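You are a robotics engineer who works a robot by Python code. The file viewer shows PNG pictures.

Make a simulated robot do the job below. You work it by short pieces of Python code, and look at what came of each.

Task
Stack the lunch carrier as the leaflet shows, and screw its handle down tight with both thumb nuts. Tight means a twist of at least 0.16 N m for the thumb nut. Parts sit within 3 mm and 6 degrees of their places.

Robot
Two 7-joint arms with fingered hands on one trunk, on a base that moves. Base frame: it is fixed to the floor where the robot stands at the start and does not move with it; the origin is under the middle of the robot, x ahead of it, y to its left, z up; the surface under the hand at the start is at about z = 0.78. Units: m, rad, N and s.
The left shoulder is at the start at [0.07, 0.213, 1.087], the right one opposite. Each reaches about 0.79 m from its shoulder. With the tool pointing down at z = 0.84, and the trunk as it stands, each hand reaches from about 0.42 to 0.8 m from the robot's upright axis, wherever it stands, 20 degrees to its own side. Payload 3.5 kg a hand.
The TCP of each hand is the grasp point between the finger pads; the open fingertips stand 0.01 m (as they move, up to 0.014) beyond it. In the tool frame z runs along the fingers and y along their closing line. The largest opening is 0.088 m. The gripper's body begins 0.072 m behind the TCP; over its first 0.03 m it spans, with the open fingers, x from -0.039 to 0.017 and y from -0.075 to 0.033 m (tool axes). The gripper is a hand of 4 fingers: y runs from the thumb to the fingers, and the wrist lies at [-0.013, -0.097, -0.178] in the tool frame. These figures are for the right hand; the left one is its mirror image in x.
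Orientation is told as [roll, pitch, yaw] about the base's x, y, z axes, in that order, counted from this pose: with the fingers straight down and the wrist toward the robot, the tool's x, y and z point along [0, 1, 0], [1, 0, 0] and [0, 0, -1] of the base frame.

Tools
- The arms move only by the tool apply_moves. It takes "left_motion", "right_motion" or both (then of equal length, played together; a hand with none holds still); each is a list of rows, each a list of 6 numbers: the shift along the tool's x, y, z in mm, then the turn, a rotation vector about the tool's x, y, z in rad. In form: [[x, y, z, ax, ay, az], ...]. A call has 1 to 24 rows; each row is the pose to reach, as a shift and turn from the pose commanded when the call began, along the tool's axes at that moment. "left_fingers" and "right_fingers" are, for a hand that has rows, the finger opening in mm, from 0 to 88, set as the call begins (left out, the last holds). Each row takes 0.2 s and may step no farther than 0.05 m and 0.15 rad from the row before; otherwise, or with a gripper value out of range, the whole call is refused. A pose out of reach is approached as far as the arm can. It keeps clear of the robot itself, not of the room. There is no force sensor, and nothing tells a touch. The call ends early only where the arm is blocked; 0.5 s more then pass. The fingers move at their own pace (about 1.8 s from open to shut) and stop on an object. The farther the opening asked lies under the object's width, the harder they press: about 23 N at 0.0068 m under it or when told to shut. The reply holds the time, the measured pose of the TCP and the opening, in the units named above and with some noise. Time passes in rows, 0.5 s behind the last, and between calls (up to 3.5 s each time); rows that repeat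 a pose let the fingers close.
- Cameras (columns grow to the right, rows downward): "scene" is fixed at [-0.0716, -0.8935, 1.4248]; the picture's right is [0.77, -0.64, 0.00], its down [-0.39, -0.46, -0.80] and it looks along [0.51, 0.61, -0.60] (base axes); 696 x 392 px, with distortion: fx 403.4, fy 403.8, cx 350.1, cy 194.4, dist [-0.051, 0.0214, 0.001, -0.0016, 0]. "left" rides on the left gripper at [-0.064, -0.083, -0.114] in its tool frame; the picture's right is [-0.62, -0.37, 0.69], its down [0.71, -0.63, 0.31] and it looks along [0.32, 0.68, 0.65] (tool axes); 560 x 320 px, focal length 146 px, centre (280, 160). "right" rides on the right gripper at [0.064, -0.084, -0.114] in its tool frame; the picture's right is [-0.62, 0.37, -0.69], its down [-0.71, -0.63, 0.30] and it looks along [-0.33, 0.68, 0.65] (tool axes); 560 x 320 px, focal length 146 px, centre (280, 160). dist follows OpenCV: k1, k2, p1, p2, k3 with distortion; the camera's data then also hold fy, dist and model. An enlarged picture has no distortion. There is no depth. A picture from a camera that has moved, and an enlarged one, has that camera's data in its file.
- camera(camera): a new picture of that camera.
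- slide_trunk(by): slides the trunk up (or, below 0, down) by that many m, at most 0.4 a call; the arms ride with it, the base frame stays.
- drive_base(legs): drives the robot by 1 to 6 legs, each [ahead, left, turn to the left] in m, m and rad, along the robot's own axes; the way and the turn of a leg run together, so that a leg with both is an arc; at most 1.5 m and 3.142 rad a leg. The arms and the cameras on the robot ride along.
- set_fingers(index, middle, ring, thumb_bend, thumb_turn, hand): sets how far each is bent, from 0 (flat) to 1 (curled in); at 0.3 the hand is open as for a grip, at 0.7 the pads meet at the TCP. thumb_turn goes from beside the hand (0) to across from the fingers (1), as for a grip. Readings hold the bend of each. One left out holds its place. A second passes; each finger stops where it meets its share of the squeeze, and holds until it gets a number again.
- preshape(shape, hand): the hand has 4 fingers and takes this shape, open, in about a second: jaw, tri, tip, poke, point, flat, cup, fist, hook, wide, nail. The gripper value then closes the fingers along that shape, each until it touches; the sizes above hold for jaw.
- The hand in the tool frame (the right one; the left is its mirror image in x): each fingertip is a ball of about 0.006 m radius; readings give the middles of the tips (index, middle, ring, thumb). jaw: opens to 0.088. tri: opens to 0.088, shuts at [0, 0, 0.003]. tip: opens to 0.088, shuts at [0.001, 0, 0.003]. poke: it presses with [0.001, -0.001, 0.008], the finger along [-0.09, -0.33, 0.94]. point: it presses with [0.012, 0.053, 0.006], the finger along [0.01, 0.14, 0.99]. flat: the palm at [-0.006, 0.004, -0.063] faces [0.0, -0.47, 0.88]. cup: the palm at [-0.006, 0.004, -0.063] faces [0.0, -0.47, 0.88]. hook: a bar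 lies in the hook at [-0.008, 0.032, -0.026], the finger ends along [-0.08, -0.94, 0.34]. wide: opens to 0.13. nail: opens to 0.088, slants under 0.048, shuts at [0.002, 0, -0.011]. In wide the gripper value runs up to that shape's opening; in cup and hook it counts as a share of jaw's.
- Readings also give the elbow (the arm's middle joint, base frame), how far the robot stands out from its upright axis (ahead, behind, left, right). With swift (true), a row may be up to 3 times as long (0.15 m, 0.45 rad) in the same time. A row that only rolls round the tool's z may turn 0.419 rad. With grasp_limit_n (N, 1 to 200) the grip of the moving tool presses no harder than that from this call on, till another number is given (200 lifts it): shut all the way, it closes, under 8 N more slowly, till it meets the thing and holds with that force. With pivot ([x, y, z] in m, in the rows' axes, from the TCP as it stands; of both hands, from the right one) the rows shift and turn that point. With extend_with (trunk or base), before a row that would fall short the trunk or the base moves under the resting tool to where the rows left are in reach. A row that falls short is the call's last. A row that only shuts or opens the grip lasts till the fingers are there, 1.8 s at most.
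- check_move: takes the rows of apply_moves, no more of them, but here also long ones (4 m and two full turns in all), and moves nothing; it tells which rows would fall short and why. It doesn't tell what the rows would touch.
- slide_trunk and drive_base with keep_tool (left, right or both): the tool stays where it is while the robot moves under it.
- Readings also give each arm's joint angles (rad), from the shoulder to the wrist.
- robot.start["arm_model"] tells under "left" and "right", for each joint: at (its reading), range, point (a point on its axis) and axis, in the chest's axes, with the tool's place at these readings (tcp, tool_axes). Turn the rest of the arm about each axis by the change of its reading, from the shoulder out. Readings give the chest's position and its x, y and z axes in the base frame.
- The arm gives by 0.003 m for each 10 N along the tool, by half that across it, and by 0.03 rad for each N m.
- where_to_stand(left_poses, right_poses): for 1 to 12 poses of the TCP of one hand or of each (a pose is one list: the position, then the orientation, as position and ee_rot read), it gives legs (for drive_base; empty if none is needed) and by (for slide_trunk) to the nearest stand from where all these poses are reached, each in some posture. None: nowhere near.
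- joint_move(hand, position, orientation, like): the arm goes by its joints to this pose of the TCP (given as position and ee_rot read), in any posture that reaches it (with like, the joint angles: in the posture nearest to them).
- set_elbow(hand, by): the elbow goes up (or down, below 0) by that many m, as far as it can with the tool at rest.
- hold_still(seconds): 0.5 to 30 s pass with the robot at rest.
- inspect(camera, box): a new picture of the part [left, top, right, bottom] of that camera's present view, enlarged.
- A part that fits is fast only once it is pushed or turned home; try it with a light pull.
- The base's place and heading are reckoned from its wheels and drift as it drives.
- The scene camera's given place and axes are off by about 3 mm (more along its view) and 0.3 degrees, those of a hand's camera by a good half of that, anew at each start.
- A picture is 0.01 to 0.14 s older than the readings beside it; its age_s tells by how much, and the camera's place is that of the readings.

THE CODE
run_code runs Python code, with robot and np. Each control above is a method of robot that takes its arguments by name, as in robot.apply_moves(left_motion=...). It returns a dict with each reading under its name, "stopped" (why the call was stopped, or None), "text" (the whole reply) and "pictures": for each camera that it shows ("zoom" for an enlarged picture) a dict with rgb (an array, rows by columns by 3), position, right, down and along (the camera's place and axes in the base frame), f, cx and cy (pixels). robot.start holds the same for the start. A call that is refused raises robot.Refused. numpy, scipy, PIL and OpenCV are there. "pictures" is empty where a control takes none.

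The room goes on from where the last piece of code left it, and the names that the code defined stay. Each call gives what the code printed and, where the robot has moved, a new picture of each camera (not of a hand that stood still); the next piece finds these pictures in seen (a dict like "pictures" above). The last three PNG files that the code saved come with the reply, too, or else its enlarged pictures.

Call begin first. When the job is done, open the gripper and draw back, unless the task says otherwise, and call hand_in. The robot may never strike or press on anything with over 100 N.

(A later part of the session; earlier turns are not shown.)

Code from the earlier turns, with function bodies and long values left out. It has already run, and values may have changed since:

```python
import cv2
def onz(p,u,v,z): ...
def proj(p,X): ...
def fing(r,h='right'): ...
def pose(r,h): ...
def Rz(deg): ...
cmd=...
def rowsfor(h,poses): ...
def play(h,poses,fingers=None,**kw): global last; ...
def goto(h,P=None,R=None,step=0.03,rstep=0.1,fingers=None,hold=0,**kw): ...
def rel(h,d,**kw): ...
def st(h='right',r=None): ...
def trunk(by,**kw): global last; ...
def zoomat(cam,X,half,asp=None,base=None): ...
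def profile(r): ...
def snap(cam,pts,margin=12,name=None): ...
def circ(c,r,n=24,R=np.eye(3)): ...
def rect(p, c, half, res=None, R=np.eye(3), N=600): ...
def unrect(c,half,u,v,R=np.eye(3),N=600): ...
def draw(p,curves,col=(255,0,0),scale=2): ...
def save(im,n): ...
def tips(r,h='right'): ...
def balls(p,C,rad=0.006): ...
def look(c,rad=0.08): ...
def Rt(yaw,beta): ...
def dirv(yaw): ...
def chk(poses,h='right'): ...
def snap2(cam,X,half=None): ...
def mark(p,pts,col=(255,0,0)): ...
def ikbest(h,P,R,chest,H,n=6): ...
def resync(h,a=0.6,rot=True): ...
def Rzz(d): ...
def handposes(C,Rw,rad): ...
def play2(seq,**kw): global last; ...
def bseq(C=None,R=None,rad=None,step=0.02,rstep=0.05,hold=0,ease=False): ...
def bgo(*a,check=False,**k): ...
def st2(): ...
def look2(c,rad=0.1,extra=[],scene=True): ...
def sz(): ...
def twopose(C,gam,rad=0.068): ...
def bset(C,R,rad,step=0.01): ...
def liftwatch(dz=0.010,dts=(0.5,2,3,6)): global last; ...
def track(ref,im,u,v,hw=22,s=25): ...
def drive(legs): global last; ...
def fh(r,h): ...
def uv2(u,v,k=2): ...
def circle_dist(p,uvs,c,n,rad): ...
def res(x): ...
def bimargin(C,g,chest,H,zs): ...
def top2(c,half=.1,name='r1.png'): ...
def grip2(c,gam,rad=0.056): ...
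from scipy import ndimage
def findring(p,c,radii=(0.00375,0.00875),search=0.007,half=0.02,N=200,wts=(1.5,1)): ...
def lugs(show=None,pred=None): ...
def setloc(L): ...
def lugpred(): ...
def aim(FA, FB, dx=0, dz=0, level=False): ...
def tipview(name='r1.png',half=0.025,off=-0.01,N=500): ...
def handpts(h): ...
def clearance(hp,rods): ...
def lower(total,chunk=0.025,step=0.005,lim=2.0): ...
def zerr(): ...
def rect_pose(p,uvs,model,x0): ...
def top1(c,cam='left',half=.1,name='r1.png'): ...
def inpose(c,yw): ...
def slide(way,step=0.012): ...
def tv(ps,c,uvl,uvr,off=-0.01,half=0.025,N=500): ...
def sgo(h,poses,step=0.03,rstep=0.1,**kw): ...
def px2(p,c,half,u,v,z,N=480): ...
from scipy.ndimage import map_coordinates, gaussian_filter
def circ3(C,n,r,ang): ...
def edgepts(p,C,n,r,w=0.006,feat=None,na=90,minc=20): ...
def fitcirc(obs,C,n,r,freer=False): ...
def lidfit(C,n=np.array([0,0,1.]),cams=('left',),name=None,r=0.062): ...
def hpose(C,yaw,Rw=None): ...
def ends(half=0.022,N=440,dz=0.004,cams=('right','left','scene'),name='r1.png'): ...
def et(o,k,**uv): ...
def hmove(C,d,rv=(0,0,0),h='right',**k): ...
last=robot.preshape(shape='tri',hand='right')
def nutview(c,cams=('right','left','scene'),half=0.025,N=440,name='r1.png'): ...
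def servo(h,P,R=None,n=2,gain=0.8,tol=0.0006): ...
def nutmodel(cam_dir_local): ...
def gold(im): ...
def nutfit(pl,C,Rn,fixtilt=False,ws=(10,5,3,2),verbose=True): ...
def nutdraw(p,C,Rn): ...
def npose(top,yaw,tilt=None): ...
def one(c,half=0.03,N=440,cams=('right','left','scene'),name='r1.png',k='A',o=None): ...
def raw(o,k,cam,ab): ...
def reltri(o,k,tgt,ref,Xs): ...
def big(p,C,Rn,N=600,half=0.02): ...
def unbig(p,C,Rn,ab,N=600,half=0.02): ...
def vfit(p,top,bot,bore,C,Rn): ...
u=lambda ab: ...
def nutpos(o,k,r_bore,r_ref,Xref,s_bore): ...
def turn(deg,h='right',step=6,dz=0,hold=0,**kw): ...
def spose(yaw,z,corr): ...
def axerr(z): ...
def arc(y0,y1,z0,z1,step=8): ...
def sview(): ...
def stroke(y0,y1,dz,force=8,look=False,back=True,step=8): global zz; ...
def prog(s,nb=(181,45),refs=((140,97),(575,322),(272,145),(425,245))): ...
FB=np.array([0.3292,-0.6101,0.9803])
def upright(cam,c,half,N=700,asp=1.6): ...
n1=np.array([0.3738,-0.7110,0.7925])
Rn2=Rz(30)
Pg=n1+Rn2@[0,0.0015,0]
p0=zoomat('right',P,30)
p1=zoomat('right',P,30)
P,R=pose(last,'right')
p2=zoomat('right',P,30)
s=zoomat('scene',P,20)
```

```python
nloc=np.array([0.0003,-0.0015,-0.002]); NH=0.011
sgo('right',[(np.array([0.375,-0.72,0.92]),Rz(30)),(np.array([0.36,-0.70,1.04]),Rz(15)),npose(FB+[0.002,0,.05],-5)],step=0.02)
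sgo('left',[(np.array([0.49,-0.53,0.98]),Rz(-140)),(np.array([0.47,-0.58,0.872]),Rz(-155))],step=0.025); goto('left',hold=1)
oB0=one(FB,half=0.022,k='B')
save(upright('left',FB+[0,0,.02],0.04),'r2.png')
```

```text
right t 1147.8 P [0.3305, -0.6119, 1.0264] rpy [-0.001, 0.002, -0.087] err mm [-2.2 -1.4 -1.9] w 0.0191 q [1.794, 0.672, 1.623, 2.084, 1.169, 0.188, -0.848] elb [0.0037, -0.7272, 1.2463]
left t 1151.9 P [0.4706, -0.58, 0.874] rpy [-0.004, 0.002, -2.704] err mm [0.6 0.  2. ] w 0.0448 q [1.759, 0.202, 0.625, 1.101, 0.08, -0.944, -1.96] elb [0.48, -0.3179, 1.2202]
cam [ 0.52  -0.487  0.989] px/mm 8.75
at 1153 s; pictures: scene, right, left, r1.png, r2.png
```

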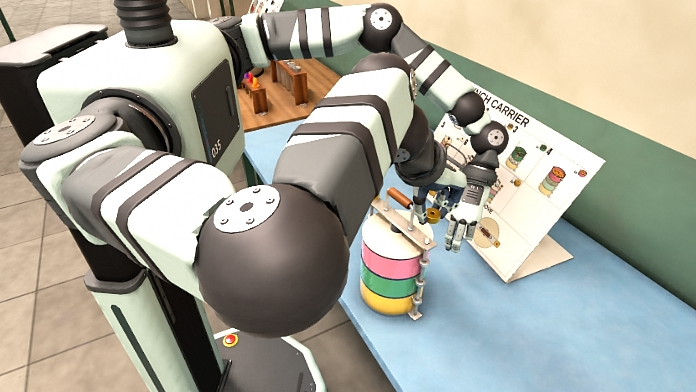

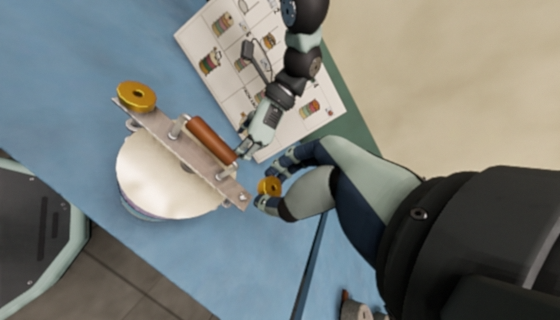

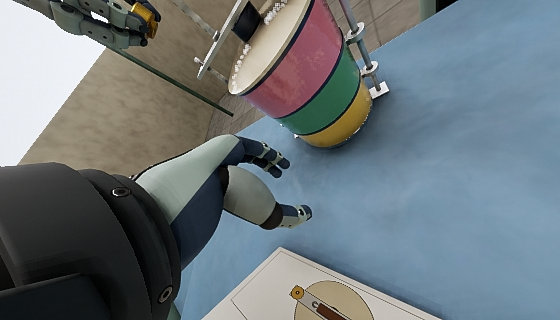

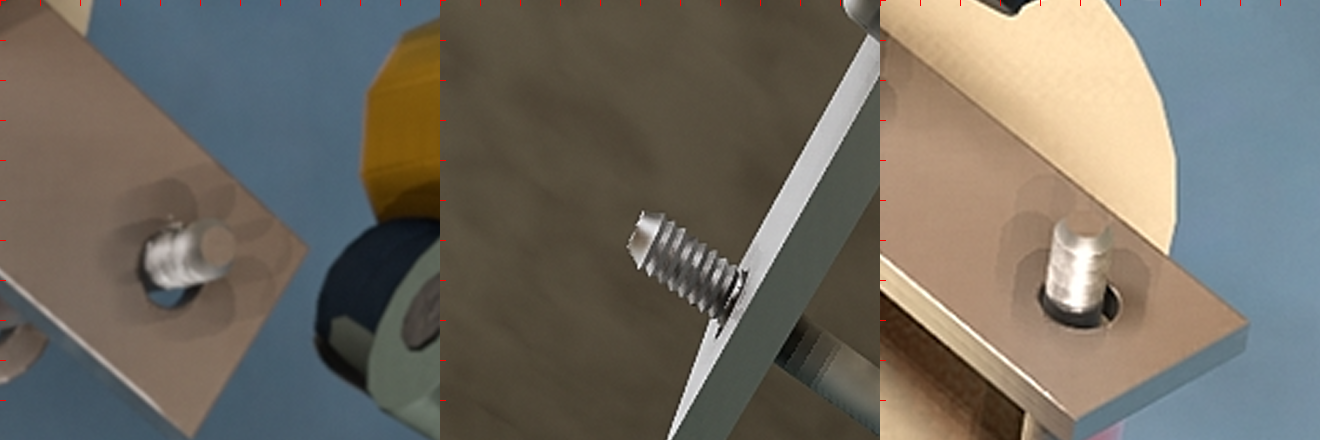

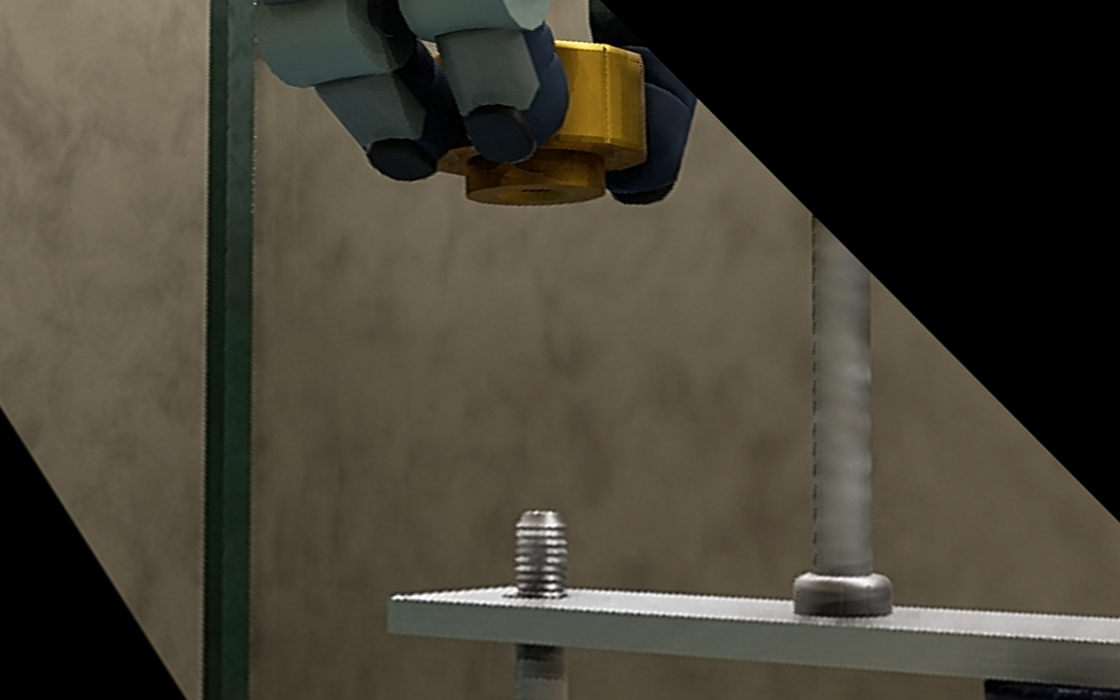

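```python
TB=et(oB0,'B',right=(217,245),left=(636,229),scene=(1086,230)); print(TB)
cBf=et(oB0,'B',right=(309,247),scene=(1249,324)); cBn=et(oB0,'B',right=(191,438),scene=(1072,420)); print(cBf,cBn)
goto('right',cmd['right'][0]-[0,0,.024],step=0.006); goto('right',cmd['right'][0]-[0,0,.009],step=0.003,hold=2); st('right')
oB1=one(FB+[0,0,.006],half=0.022,k='B')
save(upright('left',FB+[0,0,.004],0.02,N=600),'r2.png')
```

```text
(array([ 0.3271, -0.6117,  0.9811]), [array([3.9, 0.2]), array([ 6.2, -6.7]), array([4.6, 0.5])])
(array([ 0.3368, -0.6244,  0.9719]), [array([-0.2,  0.1]), array([ 0.3, -0.1])]) (array([ 0.3129, -0.6222,  0.9721]), [array([-0.6,  0.4]), array([ 0.6, -0.2])])
right t 1156.0 P [0.3311, -0.6122, 0.9961] rpy [-0.001, 0.002, -0.085] err mm [-1.6 -1.7  0.8] w 0.0189 q [1.733, 0.677, 1.573, 2.091, 1.108, 0.264, -0.885] elb [0.0014, -0.7307, 1.2308]
cam [ 0.52  -0.487  0.989] px/mm 15.0
at 1156 s; pictures: scene, right, r1.png, r2.png
```

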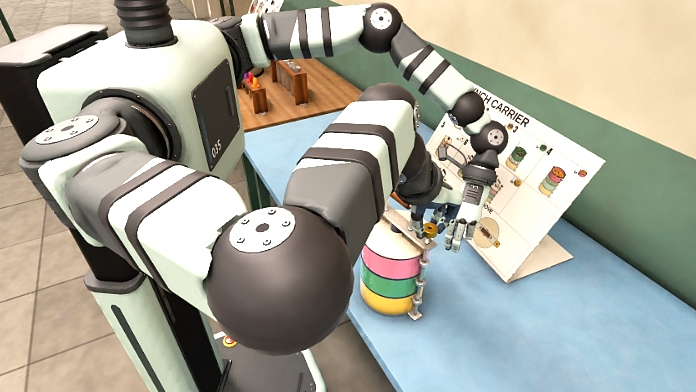

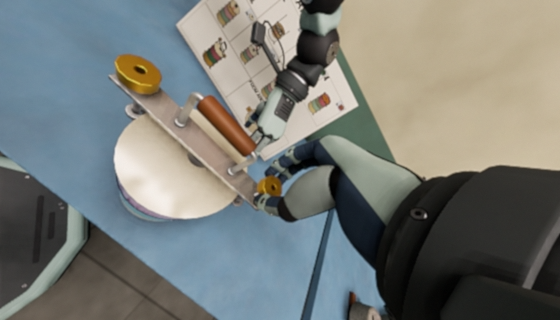

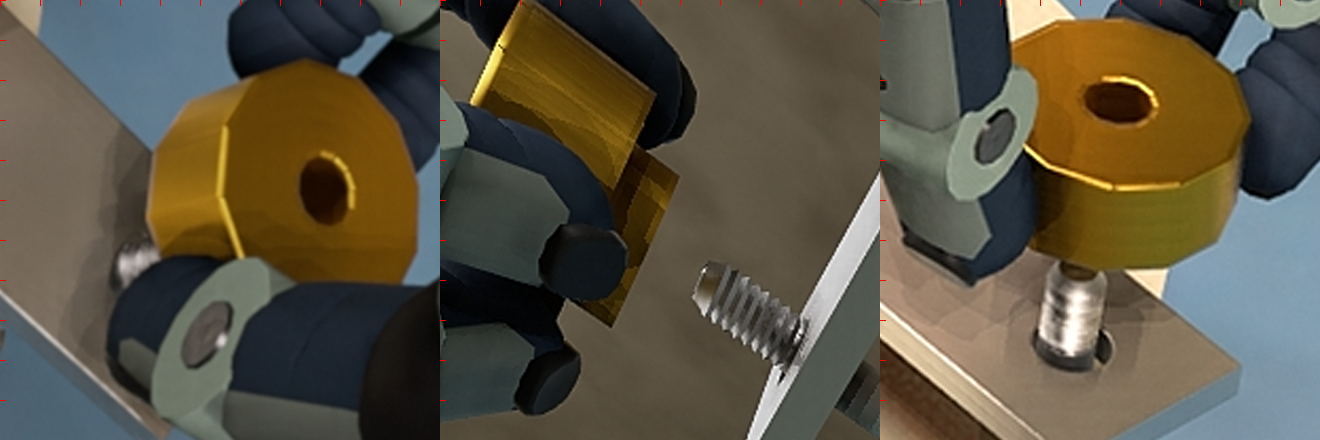

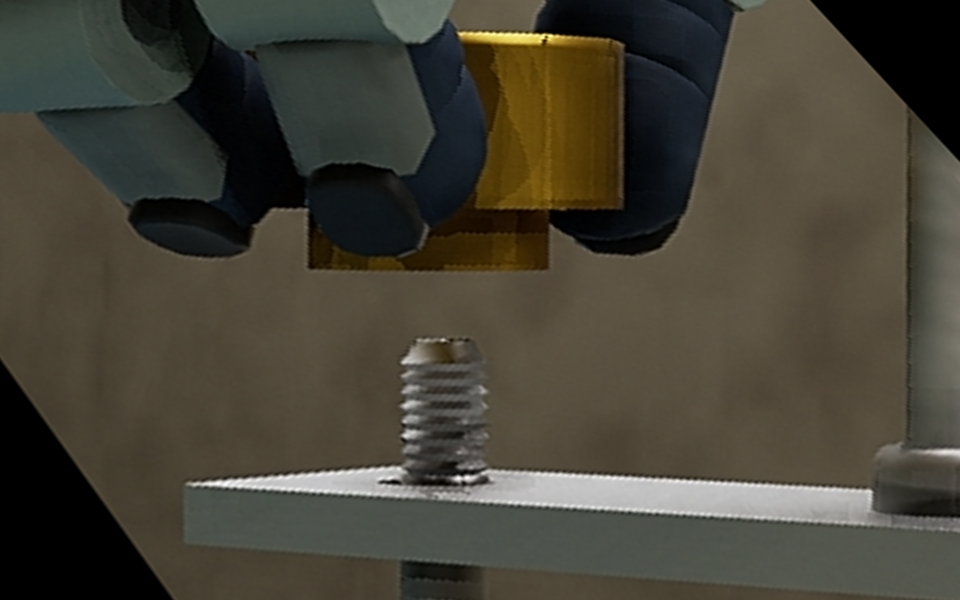

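```python
p_,b_=raw(oB0,'B','scene',(1086,230)); soff=b_-proj(p_,TB[0])[0]; sf=p_['f']
def sc_off(o,ab,dz):
    ps,c=raw(o,'B','scene',ab); X=onz(ps,*(c-soff*ps['f']/sf),TB[0][2]+dz); return (X-TB[0])[:2]*1000
d=sc_off(oB1,(1121,100),0.0197); print(d, d@[-0.545,0.838])
```

```text
[4.4645 1.4549] -1.213884491975109
at 1156 s; pictures: none, as the robot has not moved
```

```python
p,a=raw(oB0,'B','right',(217,245)); Tr=onz(p,*a,TB[0][2]); p,a=raw(oB0,'B','right',(138,268)); Xr=onz(p,*a,0.972)
def r_off(o,bore,ref,dz):
    p,a=raw(o,'B','right',bore); _,b=raw(o,'B','right',ref); return (onz(p,*(a-(b-proj(p,Xr)[0])),TB[0][2]+dz)-Tr)[:2]*1000
print(r_off(oB1,(326,188),(111,268),0.0197))
p,a=raw(oB1,'B','right',(326,188)); print((onz(p,*a,TB[0][2]+0.0197)-Tr)*1000)
```

```text
[2.5107 0.3732]
[ 3.8955 -0.107  19.7   ]
at 1156 s; pictures: none, as the robot has not moved
```

```python
hmove(P,(-3.0,-0.8,-0.5)); hmove(P,(0,0,-2.2),step=0.001,hold=2); st('right')
oB1=one(FB+[0,0,.006],half=0.022,k='B')
save(upright('left',FB+[0,0,.004],0.02,N=600),'r2.png')
```

```text
right t 1157.7 P [0.3292, -0.6141, 0.995] rpy [0.001, 0.002, -0.085] err mm [-0.5 -2.8  2.4] w 0.0188 q [1.73, 0.689, 1.569, 2.101, 1.101, 0.269, -0.89] elb [-0.0013, -0.7344, 1.2263]
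cam [ 0.52  -0.487  0.989] px/mm 15.0
at 1158 s; pictures: scene, right, r1.png, r2.png
```

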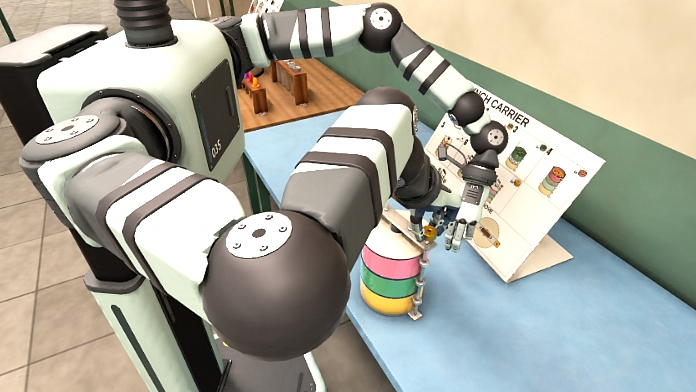

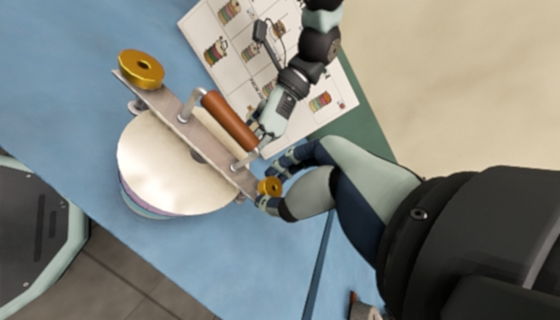

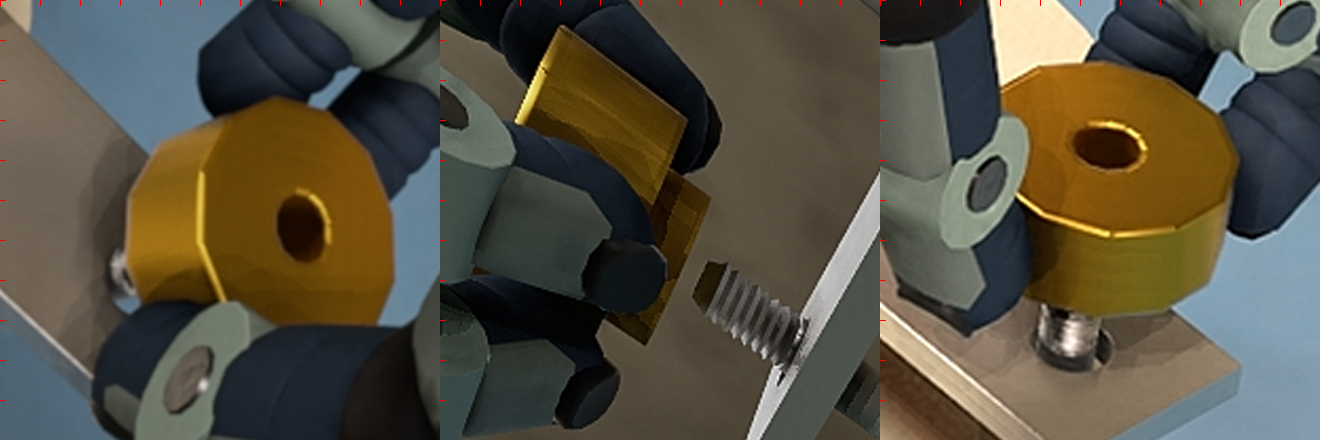

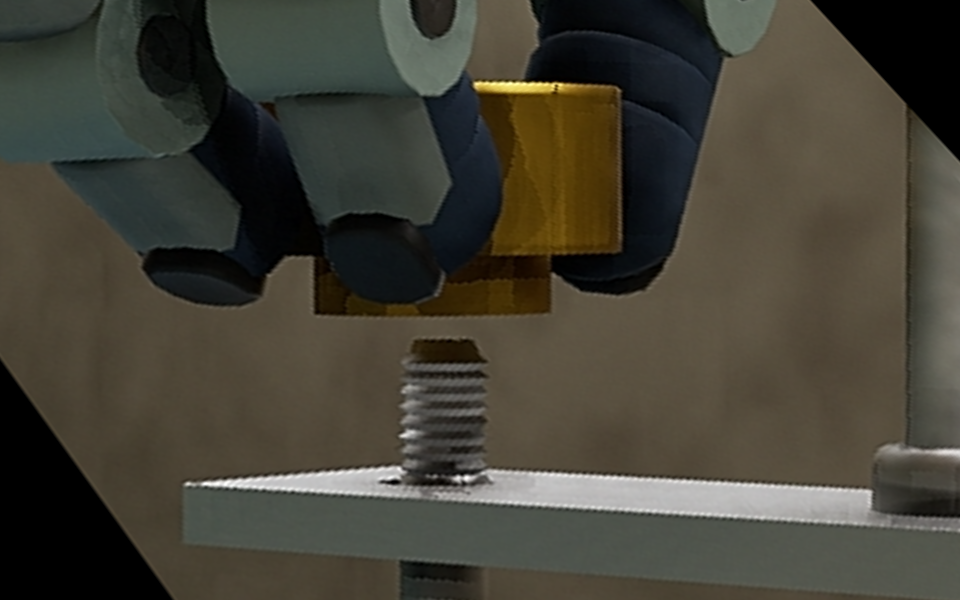

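```python
ds=sc_off(oB1,(1110,145),0.0168); dr=r_off(oB1,(303,226),(110,268),0.0168); print(ds,dr)
rv=np.array([-0.545,0.838]); d=(ds+dr)/2; d=d+rv*(-0.7-d@rv); print(d)
hmove(P,(-d[0],-d[1],0),hold=1)
hmove(P,(0,0,-5.0),step=0.001,hold=2); st('right'); fing(last,'right')
oB1=one(FB+[0,0,.006],half=0.022,k='B')
save(upright('left',FB+[0,0,.004],0.02,N=600),'r2.png')
```

```text
[ 1.3043 -0.331 ] [-0.7977 -0.7884]
[ 0.3039 -0.6376]
right t 1159.8 P [0.3272, -0.613, 0.9876] rpy [0.001, 0.002, -0.085] err mm [-2.2 -2.3  0. ] w 0.0191 q [1.717, 0.689, 1.559, 2.103, 1.091, 0.284, -0.895] elb [0.0003, -0.7336, 1.2269]
tri 0.0191 [0.63, 0.62, 1.0, 0.61, 1.0] [[0.0079, 0.0137, 0.0037], [-0.0069, 0.0151, 0.0033], [-0.0212, -0.0036, -0.0548], [0.0004, -0.0162, 0.0018]]
cam [ 0.52  -0.487  0.989] px/mm 15.0
at 1160 s; pictures: scene, right, r1.png, r2.png
```

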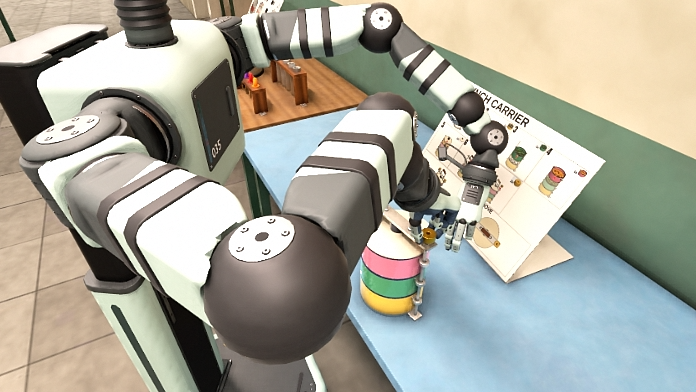

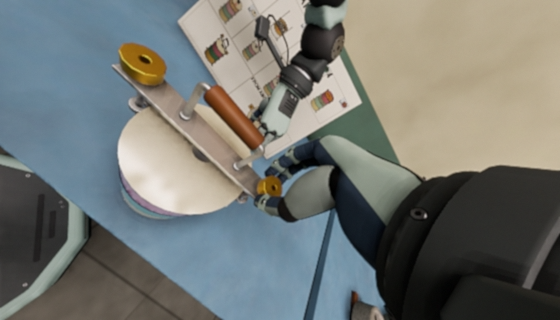

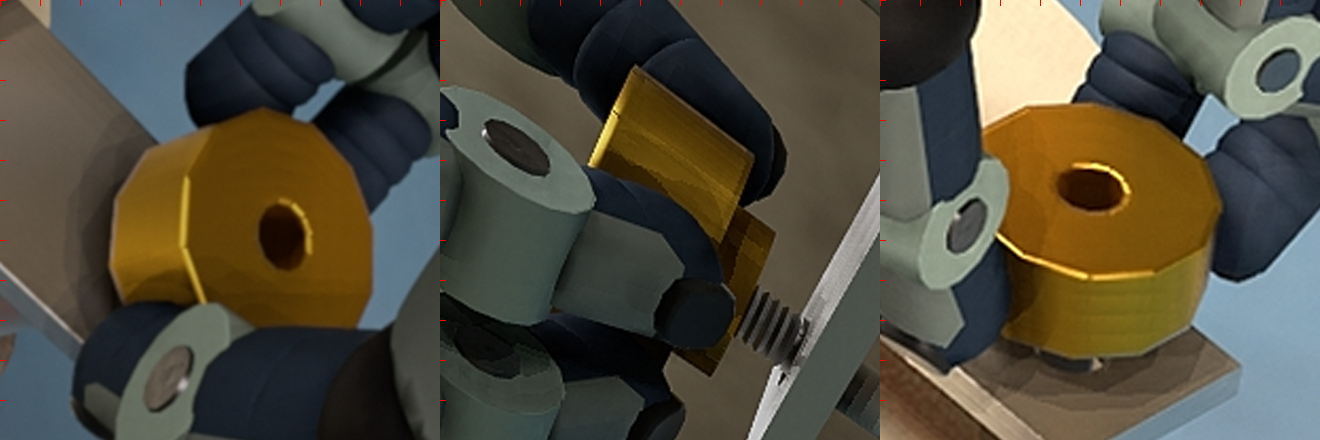

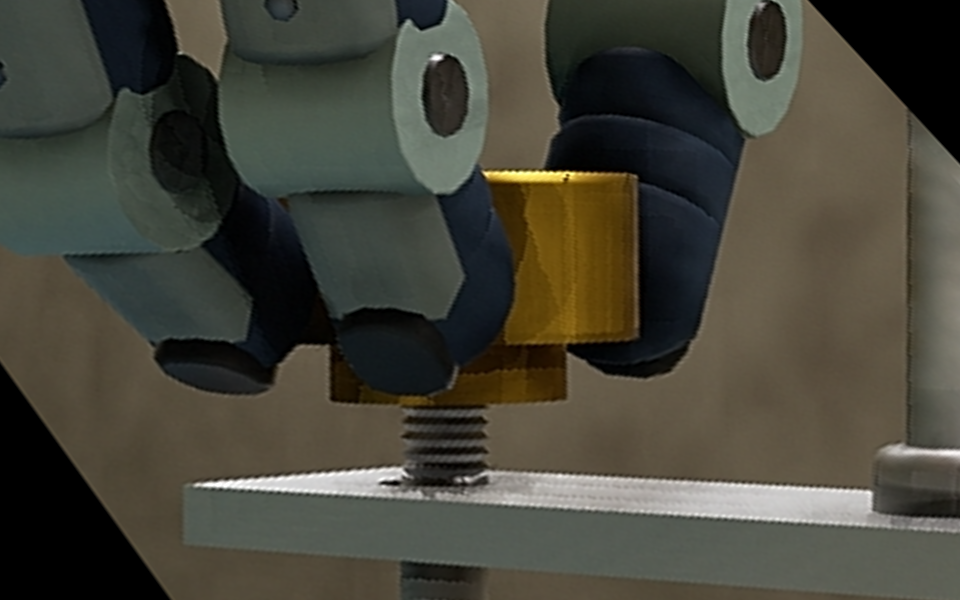

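```python
hmove(P,(0,0,-2.0),step=0.001,hold=1); st('right'); a1=upright('left',FB+[0,0,.001],0.014,N=420)
turn(-20,step=4); st('right'); turn(-20,step=4); st('right'); fing(last,'right'); a2=upright('left',FB+[0,0,.001],0.014,N=420)
save(np.hstack([a1,a2]),'r2.png')
oB1=one(FB+[0,0,.006],half=0.022,k='B')
```

```text
right t 1160.5 P [0.3272, -0.6124, 0.9864] rpy [-0.001, 0.001, -0.085] err mm [-2.2 -1.7  0.8] w 0.0192 q [1.716, 0.693, 1.557, 2.107, 1.086, 0.29, -0.897] elb [-0.0029, -0.7329, 1.2231]
cam [ 0.52  -0.487  0.989] px/mm 15.0
right t 1162.0 P [0.3275, -0.6125, 0.9865] rpy [0.002, 0.003, -0.439] err mm [-1.6 -1.3  0.9] w 0.0196 q [1.82, 0.55, 1.471, 2.147, 1.271, 0.417, -0.344] elb [0.0315, -0.7199, 1.2507]
right t 1163.5 P [0.3275, -0.6129, 0.9863] rpy [0.0, -0.004, -0.789] err mm [-1.2 -1.4  0.7] w 0.0192 q [1.991, 0.328, 1.286, 2.122, 1.379, 0.372, 0.222] elb [0.0833, -0.6823, 1.2992]
tri 0.0192 [0.63, 0.62, 1.0, 0.61, 1.0] [[0.0079, 0.0137, 0.0037], [-0.0069, 0.0151, 0.0033], [-0.0212, -0.0036, -0.0548], [-0.0004, -0.0169, 0.0034]]
cam [ 0.52  -0.488  0.988] px/mm 15.0
at 1163 s; pictures: scene, right, r2.png, r1.png
```

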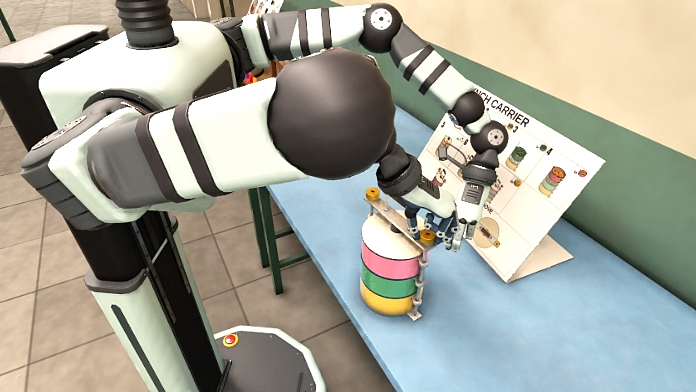

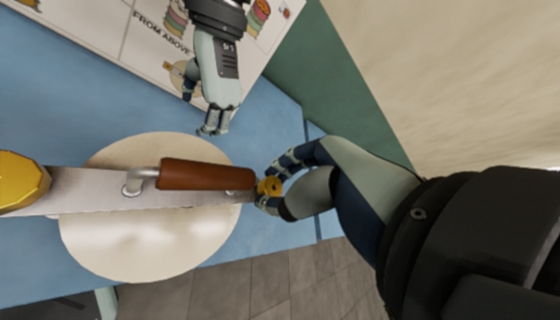

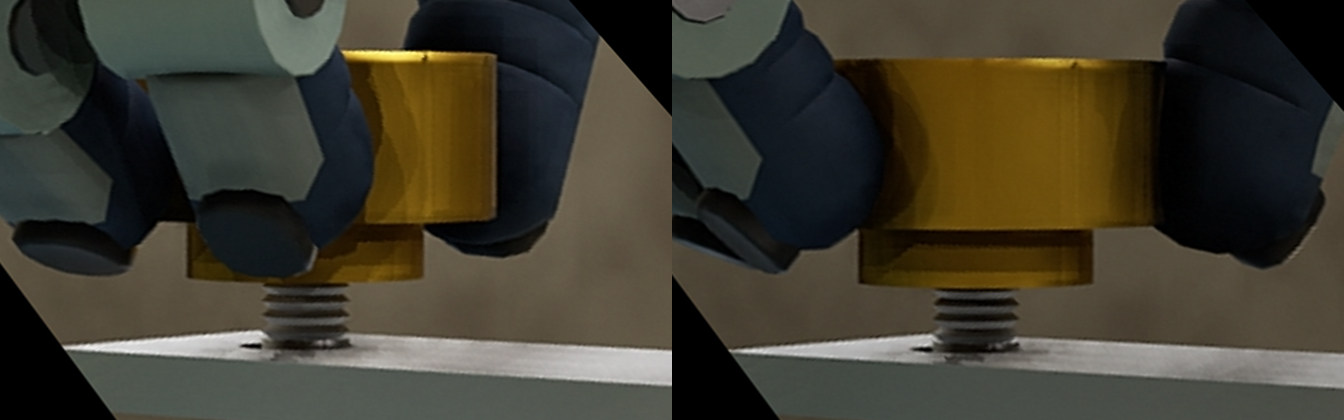

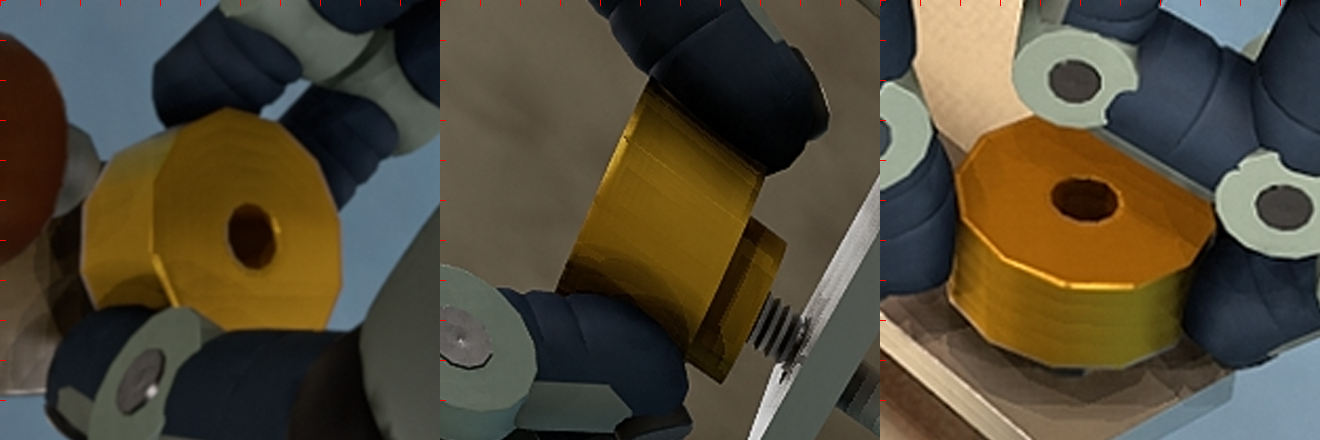

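```python
hmove(P,(0,0,-1.6),step=0.001,hold=2); st('right'); a1=upright('left',FB+[0,0,.001],0.014,N=420)
turn(-8,step=3); st('right'); a2=upright('left',FB+[0,0,.001],0.014,N=420)
hmove(P,(0,0,3.0),step=0.001,hold=2); st('right'); a3=upright('left',FB+[0,0,.001],0.014,N=420)
save(np.vstack([a1[140:],a2[140:],a3[140:]]),'r2.png')
```

```text
right t 1164.3 P [0.3275, -0.6129, 0.9862] rpy [0.001, -0.003, -0.787] err mm [-1.2 -1.4  2.2] w 0.0192 q [2.039, 0.314, 1.23, 2.128, 1.323, 0.356, 0.229] elb [0.0815, -0.6753, 1.3095]
cam [ 0.52  -0.488  0.988] px/mm 15.0
right t 1165.3 P [0.3275, -0.6142, 0.9858] rpy [-0.002, -0.005, -0.927] err mm [-1.1 -2.6  1.8] w 0.0184 q [2.114, 0.211, 1.143, 2.101, 1.311, 0.286, 0.424] elb [0.0998, -0.6512, 1.3255]
cam [ 0.52  -0.488  0.988] px/mm 15.0
right t 1166.3 P [0.3279, -0.6135, 0.9862] rpy [-0.001, -0.001, -0.927] err mm [-0.7 -1.9 -0.8] w 0.019 q [2.189, 0.176, 1.065, 2.11, 1.22, 0.251, 0.445] elb [0.0973, -0.6394, 1.3445]
cam [ 0.52  -0.488  0.988] px/mm 15.0
at 1166 s; pictures: scene, right, r2.png
```

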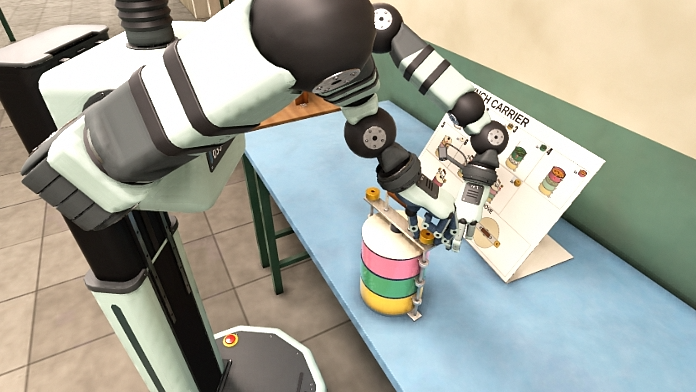

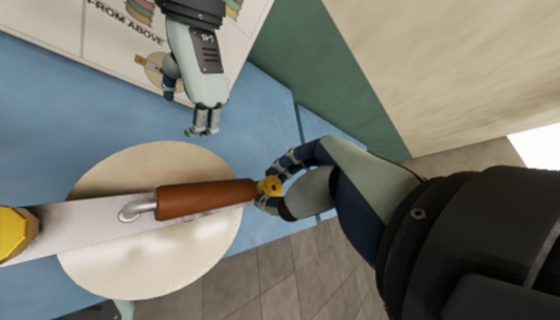

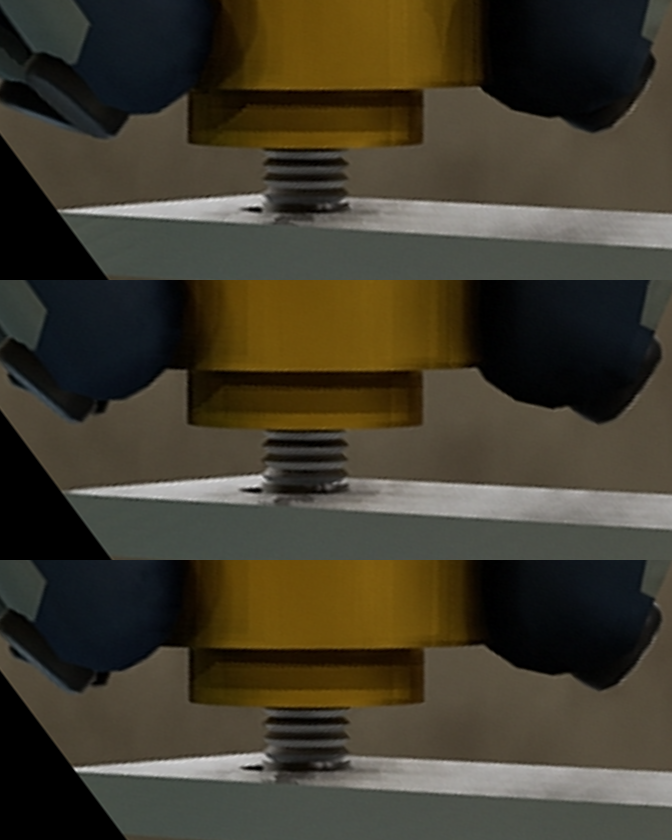

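```python
hmove(P,(0,0,-0.5)); goto('right',fingers=36,grasp_limit_n=8)
AX=np.array([0.3267,-0.6117]); zz=0.9865; corr=np.array([0.0016,0.0016,-0.0006]); nl=np.array([0.0003,-0.0022,0])
play('right',arc(-53,-23,zz,zz,step=5)); print(axerr(zz).round(1))
def lview(): return robot.inspect(camera='left',box=[175,0,385,120])['pictures']['zoom']['rgb']
lref=lview()
LREF=[(int((354-175)*560/210),int(35*560/210)),(int((200-175)*560/210),int(78*560/210)),(int((370-175)*560/210),int(70*560/210))]
def moved():
    im=lview(); d=np.array([track(lref,im,u,v,hw=16,s=25) for u,v in LREF]); return d
ims=[upright('left',FB+[0,0,-.005],0.008,N=240,asp=2.4)]
for i in range(9):
    play('right',arc(-23,37,zz,zz)); stroke(37,-23,0.00014,back=False); d=moved(); print('    moved',d[:,:2].tolist())
    if i%3==2: ims.append(upright('left',FB+[0,0,-.005],0.008,N=240,asp=2.4))
    if np.abs(d[:,:2]).max()>5: print('STOP'); break
save(np.vstack(ims),'r1.png'); save(lref,'r2.png'); print(zz)
```

```text
[-0.   0.1  0.5]
cam [ 0.519 -0.488  0.988] px/mm 15.0
t 1176 err [0.7 0.5 1.5] [ 1.8 -0.3  0.9] yaw -23.1 tips y [ 10.8  11.8 -21.3] [ 10.8  12.4 -19.9]
    moved [[-1.21, 0.65], [0.07, 0.24], [-0.73, 0.28]]
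t 1183 err [ 2.3 -0.7 -0.4] [-0.  -0.5 -0.3] yaw -23.1 tips y [ 10.7  11.5 -20.4] [ 11.2  12.7 -19.8]
    moved [[-0.86, 0.19], [0.09, -0.76], [-0.89, 0.09]]
t 1190 err [ 0.5 -0.1  0.5] [ 0.7 -1.7  1.2] yaw -23.0 tips y [  8.6  11.  -22.4] [  9.   10.3 -20.6]
    moved [[-2.26, 1.63], [-0.09, -1.31], [-1.7, 1.15]]
cam [ 0.519 -0.488  0.988] px/mm 15.0
t 1198 err [-0.1  0.7  0.6] [ 2.1 -0.7  0.4] yaw -23.3 tips y [  9.2  11.1 -23.9] [  8.1  11.1 -21.9]
    moved [[-2.19, 1.69], [0.84, -3.48], [-1.66, 1.16]]
t 1205 err [1.7 0.1 0.2] [-0.  -1.9  1.5] yaw -23.3 tips y [  7.9   8.6 -23.3] [  6.7   8.6 -22.3]
    moved [[-2.16, 1.76], [1.89, -6.32], [-1.64, 1.24]]
STOP
0.9857999999999999
at 1207 s; pictures: scene, right, r1.png, r2.png
```

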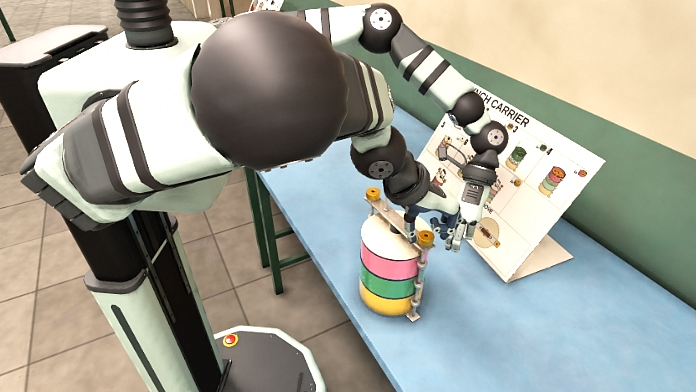

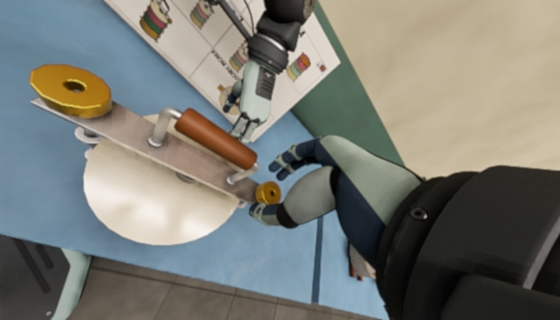

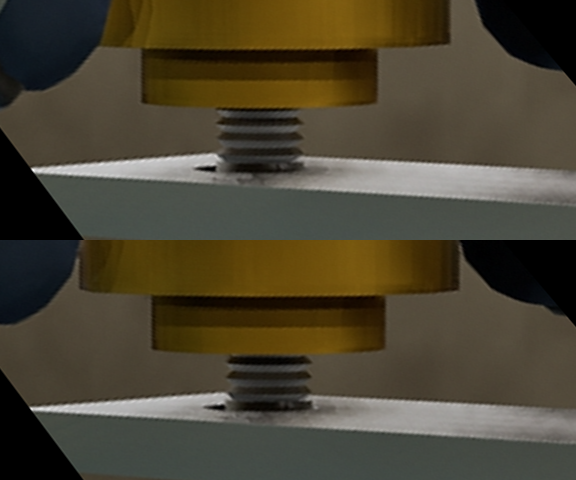

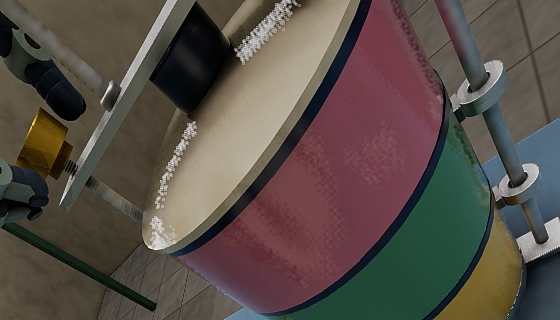

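```python
sgo('left',[(np.array([0.47,-0.53,0.97]),Rt(-160,15))],step=0.02)
last=robot.preshape(shape='poke',hand='left'); fing(last,'left')
PK=np.array([-0.001,-0.001,0.008]); Rp=Rt(-165,33)
Q=np.array([0.3755,-0.527,0.9465])
def ppose(Q): return np.array(Q)-Rp@PK,Rp
print(chk([ppose(Q+[0.04,0.005,0.03]),ppose(Q+[0,0,.012]),ppose(Q-[0,0,.01])],'left'))
sgo('left',[ppose(Q+[0.04,0.005,0.03]),ppose(Q+[0.003,0,.014])],step=0.012,rstep=0.07); goto('left',hold=1); fing(last,'left')
s=zoomat('scene',Q+[0,0,.02],42); save(s['rgb'],'r1.png')
p=snap('right',np.r_[circ(Q,.06),circ(Q+[0,0,.05],.06)]); save(cv2.resize(p['rgb'],None,fx=1.6,fy=1.6,interpolation=cv2.INTER_CUBIC),'r2.png')
```

```text
left t 1208.9 P [0.4721, -0.5291, 0.9693] rpy [0.001, -0.26, -2.792] err mm [ 2.1  0.9 -0.7] w 0.0448 q [1.916, 0.468, 0.695, 1.297, -0.019, -1.178, -1.955] elb [0.5117, -0.2495, 1.2563]
poke 0.0 [0.7, 0.91, 0.91, 1.0, 0.91] [[-0.0016, 0.0026, 0.0034], [0.0083, -0.0022, -0.0368], [0.0207, -0.0059, -0.0415], [-0.0108, 0.0014, -0.0301]]
every row is in reach
left t 1213.3 P [0.3814, -0.527, 0.9671] rpy [-0.001, -0.575, -2.878] err mm [-0.8  0.1 -0.7] w 0.0 q [1.703, 0.56, 0.949, 1.438, -0.045, -1.178, -1.963] elb [0.5281, -0.2337, 1.2017]
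poke 0.0 [0.71, 0.93, 0.95, 1.0, 1.0] [[-0.0019, 0.0005, 0.0019], [0.0067, -0.0036, -0.0402], [0.0202, -0.0064, -0.046], [-0.0052, -0.0025, -0.0348]]
at 1214 s; pictures: scene, left, r1.png, r2.png
```

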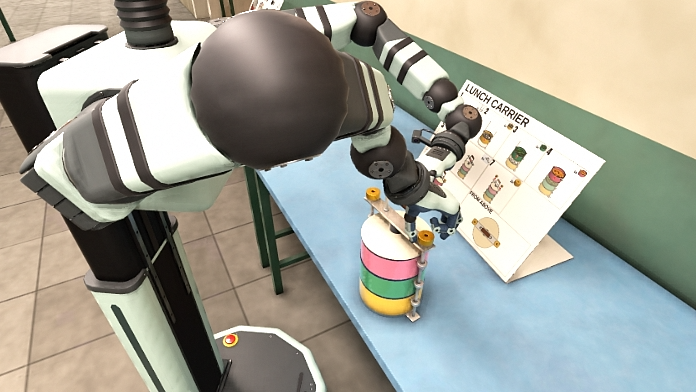

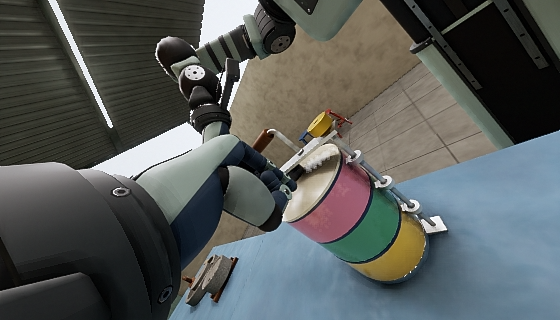

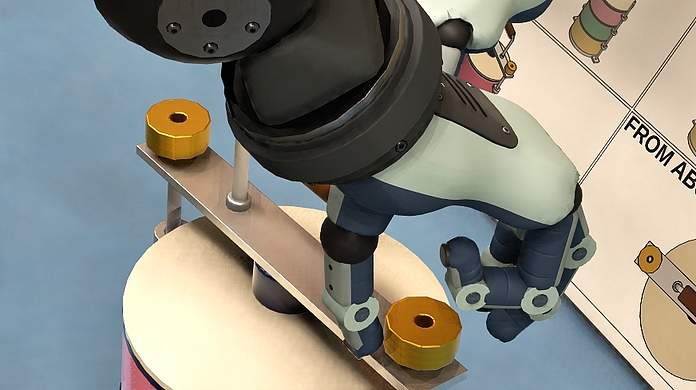

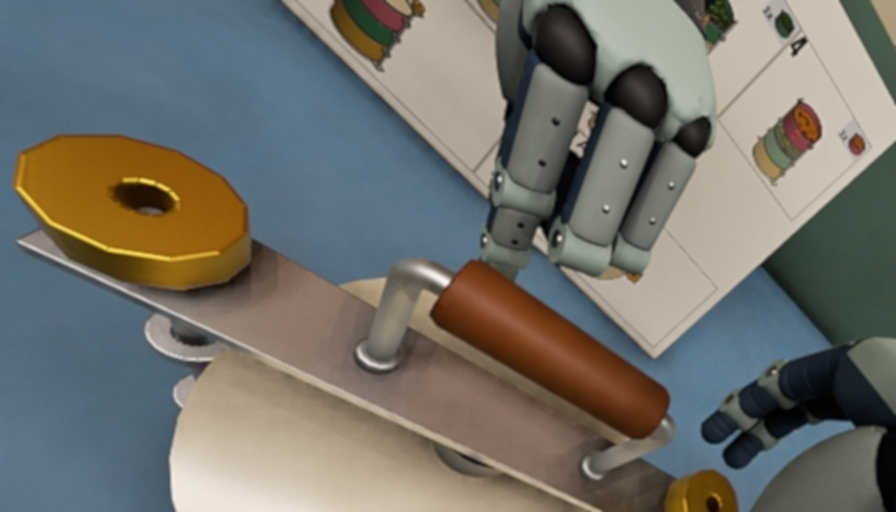

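```python
def lerr(): return ((pose(last,'left')[0]-cmd['left'][0])*1000).round(1)
goto('left',*ppose(Q+[0.001,0,.004]),step=0.004,hold=1); print(lerr(),last['left_fingertips'][0])
for i in range(6):
    goto('left',cmd['left'][0]-[0,0,.002],hold=1); e=lerr(); print(i,cmd['left'][0].round(4),e,last['left_fingertips'][0],last['left_bend'])
    if e[2]>3.2: break
p=snap('left',np.r_[circ(Q,.06),circ(Q+[0,0,.04],.06)]); save(cv2.resize(p['rgb'],None,fx=1.6,fy=1.6,interpolation=cv2.INTER_CUBIC),'r2.png')
```

```text
[ 1.4 -0.1  1. ] [-0.0018, -0.0018, 0.0017]
0 [ 0.3802 -0.5271  0.9558] [1.7 1.1 0.4] [-0.0018, -0.0018, 0.0017] [0.71, 0.93, 0.95, 1.0, 1.0]
1 [ 0.3802 -0.5271  0.9538] [ 2.2 -0.1 -0.5] [-0.0018, -0.0018, 0.0017] [0.71, 0.93, 0.95, 1.0, 1.0]
2 [ 0.3802 -0.5271  0.9518] [ 2.  -0.4 -0.5] [-0.0018, 0.0001, 0.0031] [0.71, 0.93, 0.95, 1.0, 1.0]
3 [ 0.3802 -0.5271  0.9498] [ 1.6 -0.3  1.1] [-0.0018, 0.0001, 0.0031] [0.71, 0.93, 0.95, 1.0, 1.0]
4 [ 0.3802 -0.5271  0.9478] [ 2.5 -0.   3. ] [-0.0021, 0.0022, 0.0031] [0.71, 0.93, 0.95, 1.0, 1.0]
5 [ 0.3802 -0.5271  0.9458] [1.2 0.3 5.8] [-0.0015, 0.0019, 0.0035] [0.7, 0.93, 0.95, 1.0, 1.0]
at 1219 s; pictures: scene, left, r2.png
```

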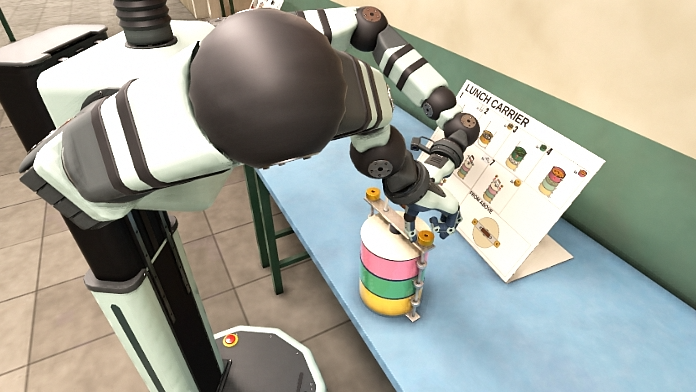

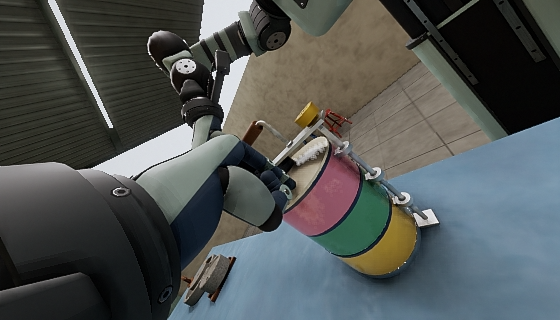

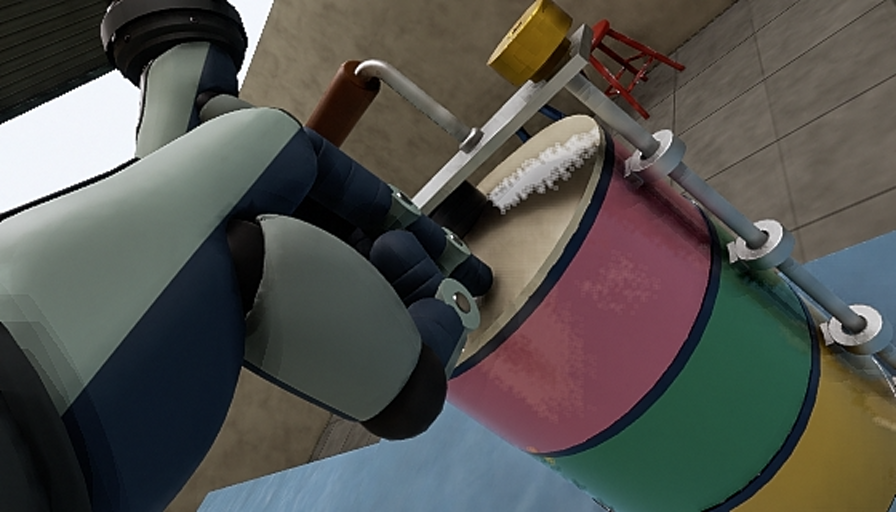

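```python
def bore(p,X,r=0.008):
    im=p['rgb'].astype(float); u,v=proj(p,X)[0]; rad=r*p['f']/abs((X-p['position'])@p['along'])
    yy,xx=np.mgrid[:im.shape[0],:im.shape[1]]; win=np.hypot(xx-u,yy-v)<rad; g=im[...,0]
    m=win&(g<0.55*np.median(g[win&(gold(p['rgb'])>0.4)])); lab,n=ndimage.label(m); i=1+np.argmax(ndimage.sum(m,lab,range(1,n+1)))
    cy,cx=ndimage.center_of_mass(ndimage.binary_fill_holes(lab==i)); return np.array([cx,cy])
def nutloc(ztop,show=None):
    P,R=pose(last,'right'); X=np.r_[AX,ztop]; p=zoomat('right',X,26); b=bore(p,X,0.009); C=onz(p,*b,ztop)
    ph=min((nutfit([p],C,Rzz(a),fixtilt=True,ws=(5,3,2),verbose=False) for a in (0,10,20)),key=lambda t:edgeres(p,*t))
    ang=np.degrees(np.arctan2(ph[1][1,0],ph[1][0,0]))
    if show: save(big(p,*ph),show)
    return C,R.T@(C-P),ph[0],(ang+15)%30
def edgeres(p,C,Rn):
    g=gaussian_filter(gold(p['rgb']),0.8); d=Rn.T@(p['position']-C); d[2]=0; d/=np.linalg.norm(d); X,T=nutmodel(d)
    uv=proj(p,C+X@Rn.T); gy,gx=np.gradient(g); return -np.mean(map_coordinates(np.hypot(gx,gy),[uv[:,1],uv[:,0]],order=1))
print(nutloc(0.9878,show='r1.png'), axerr(zz))
sB=robot.inspect(camera='scene',box=[392,218,462,262])['pictures']['zoom']; save(sB['rgb'],'r2.png'); print(bore(sB,np.array([0.322,-0.607,0.989])))
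```

```text
(array([ 0.3227, -0.6116,  0.9878]), array([-0.0032, -0.007 , -0.0005]), array([ 0.3238, -0.6136,  0.9861]), np.float64(21.453002643433557)) [1.7939 1.4388 1.4896]
[339.1585 154.8331]
at 1219 s; pictures: r1.png, r2.png
```

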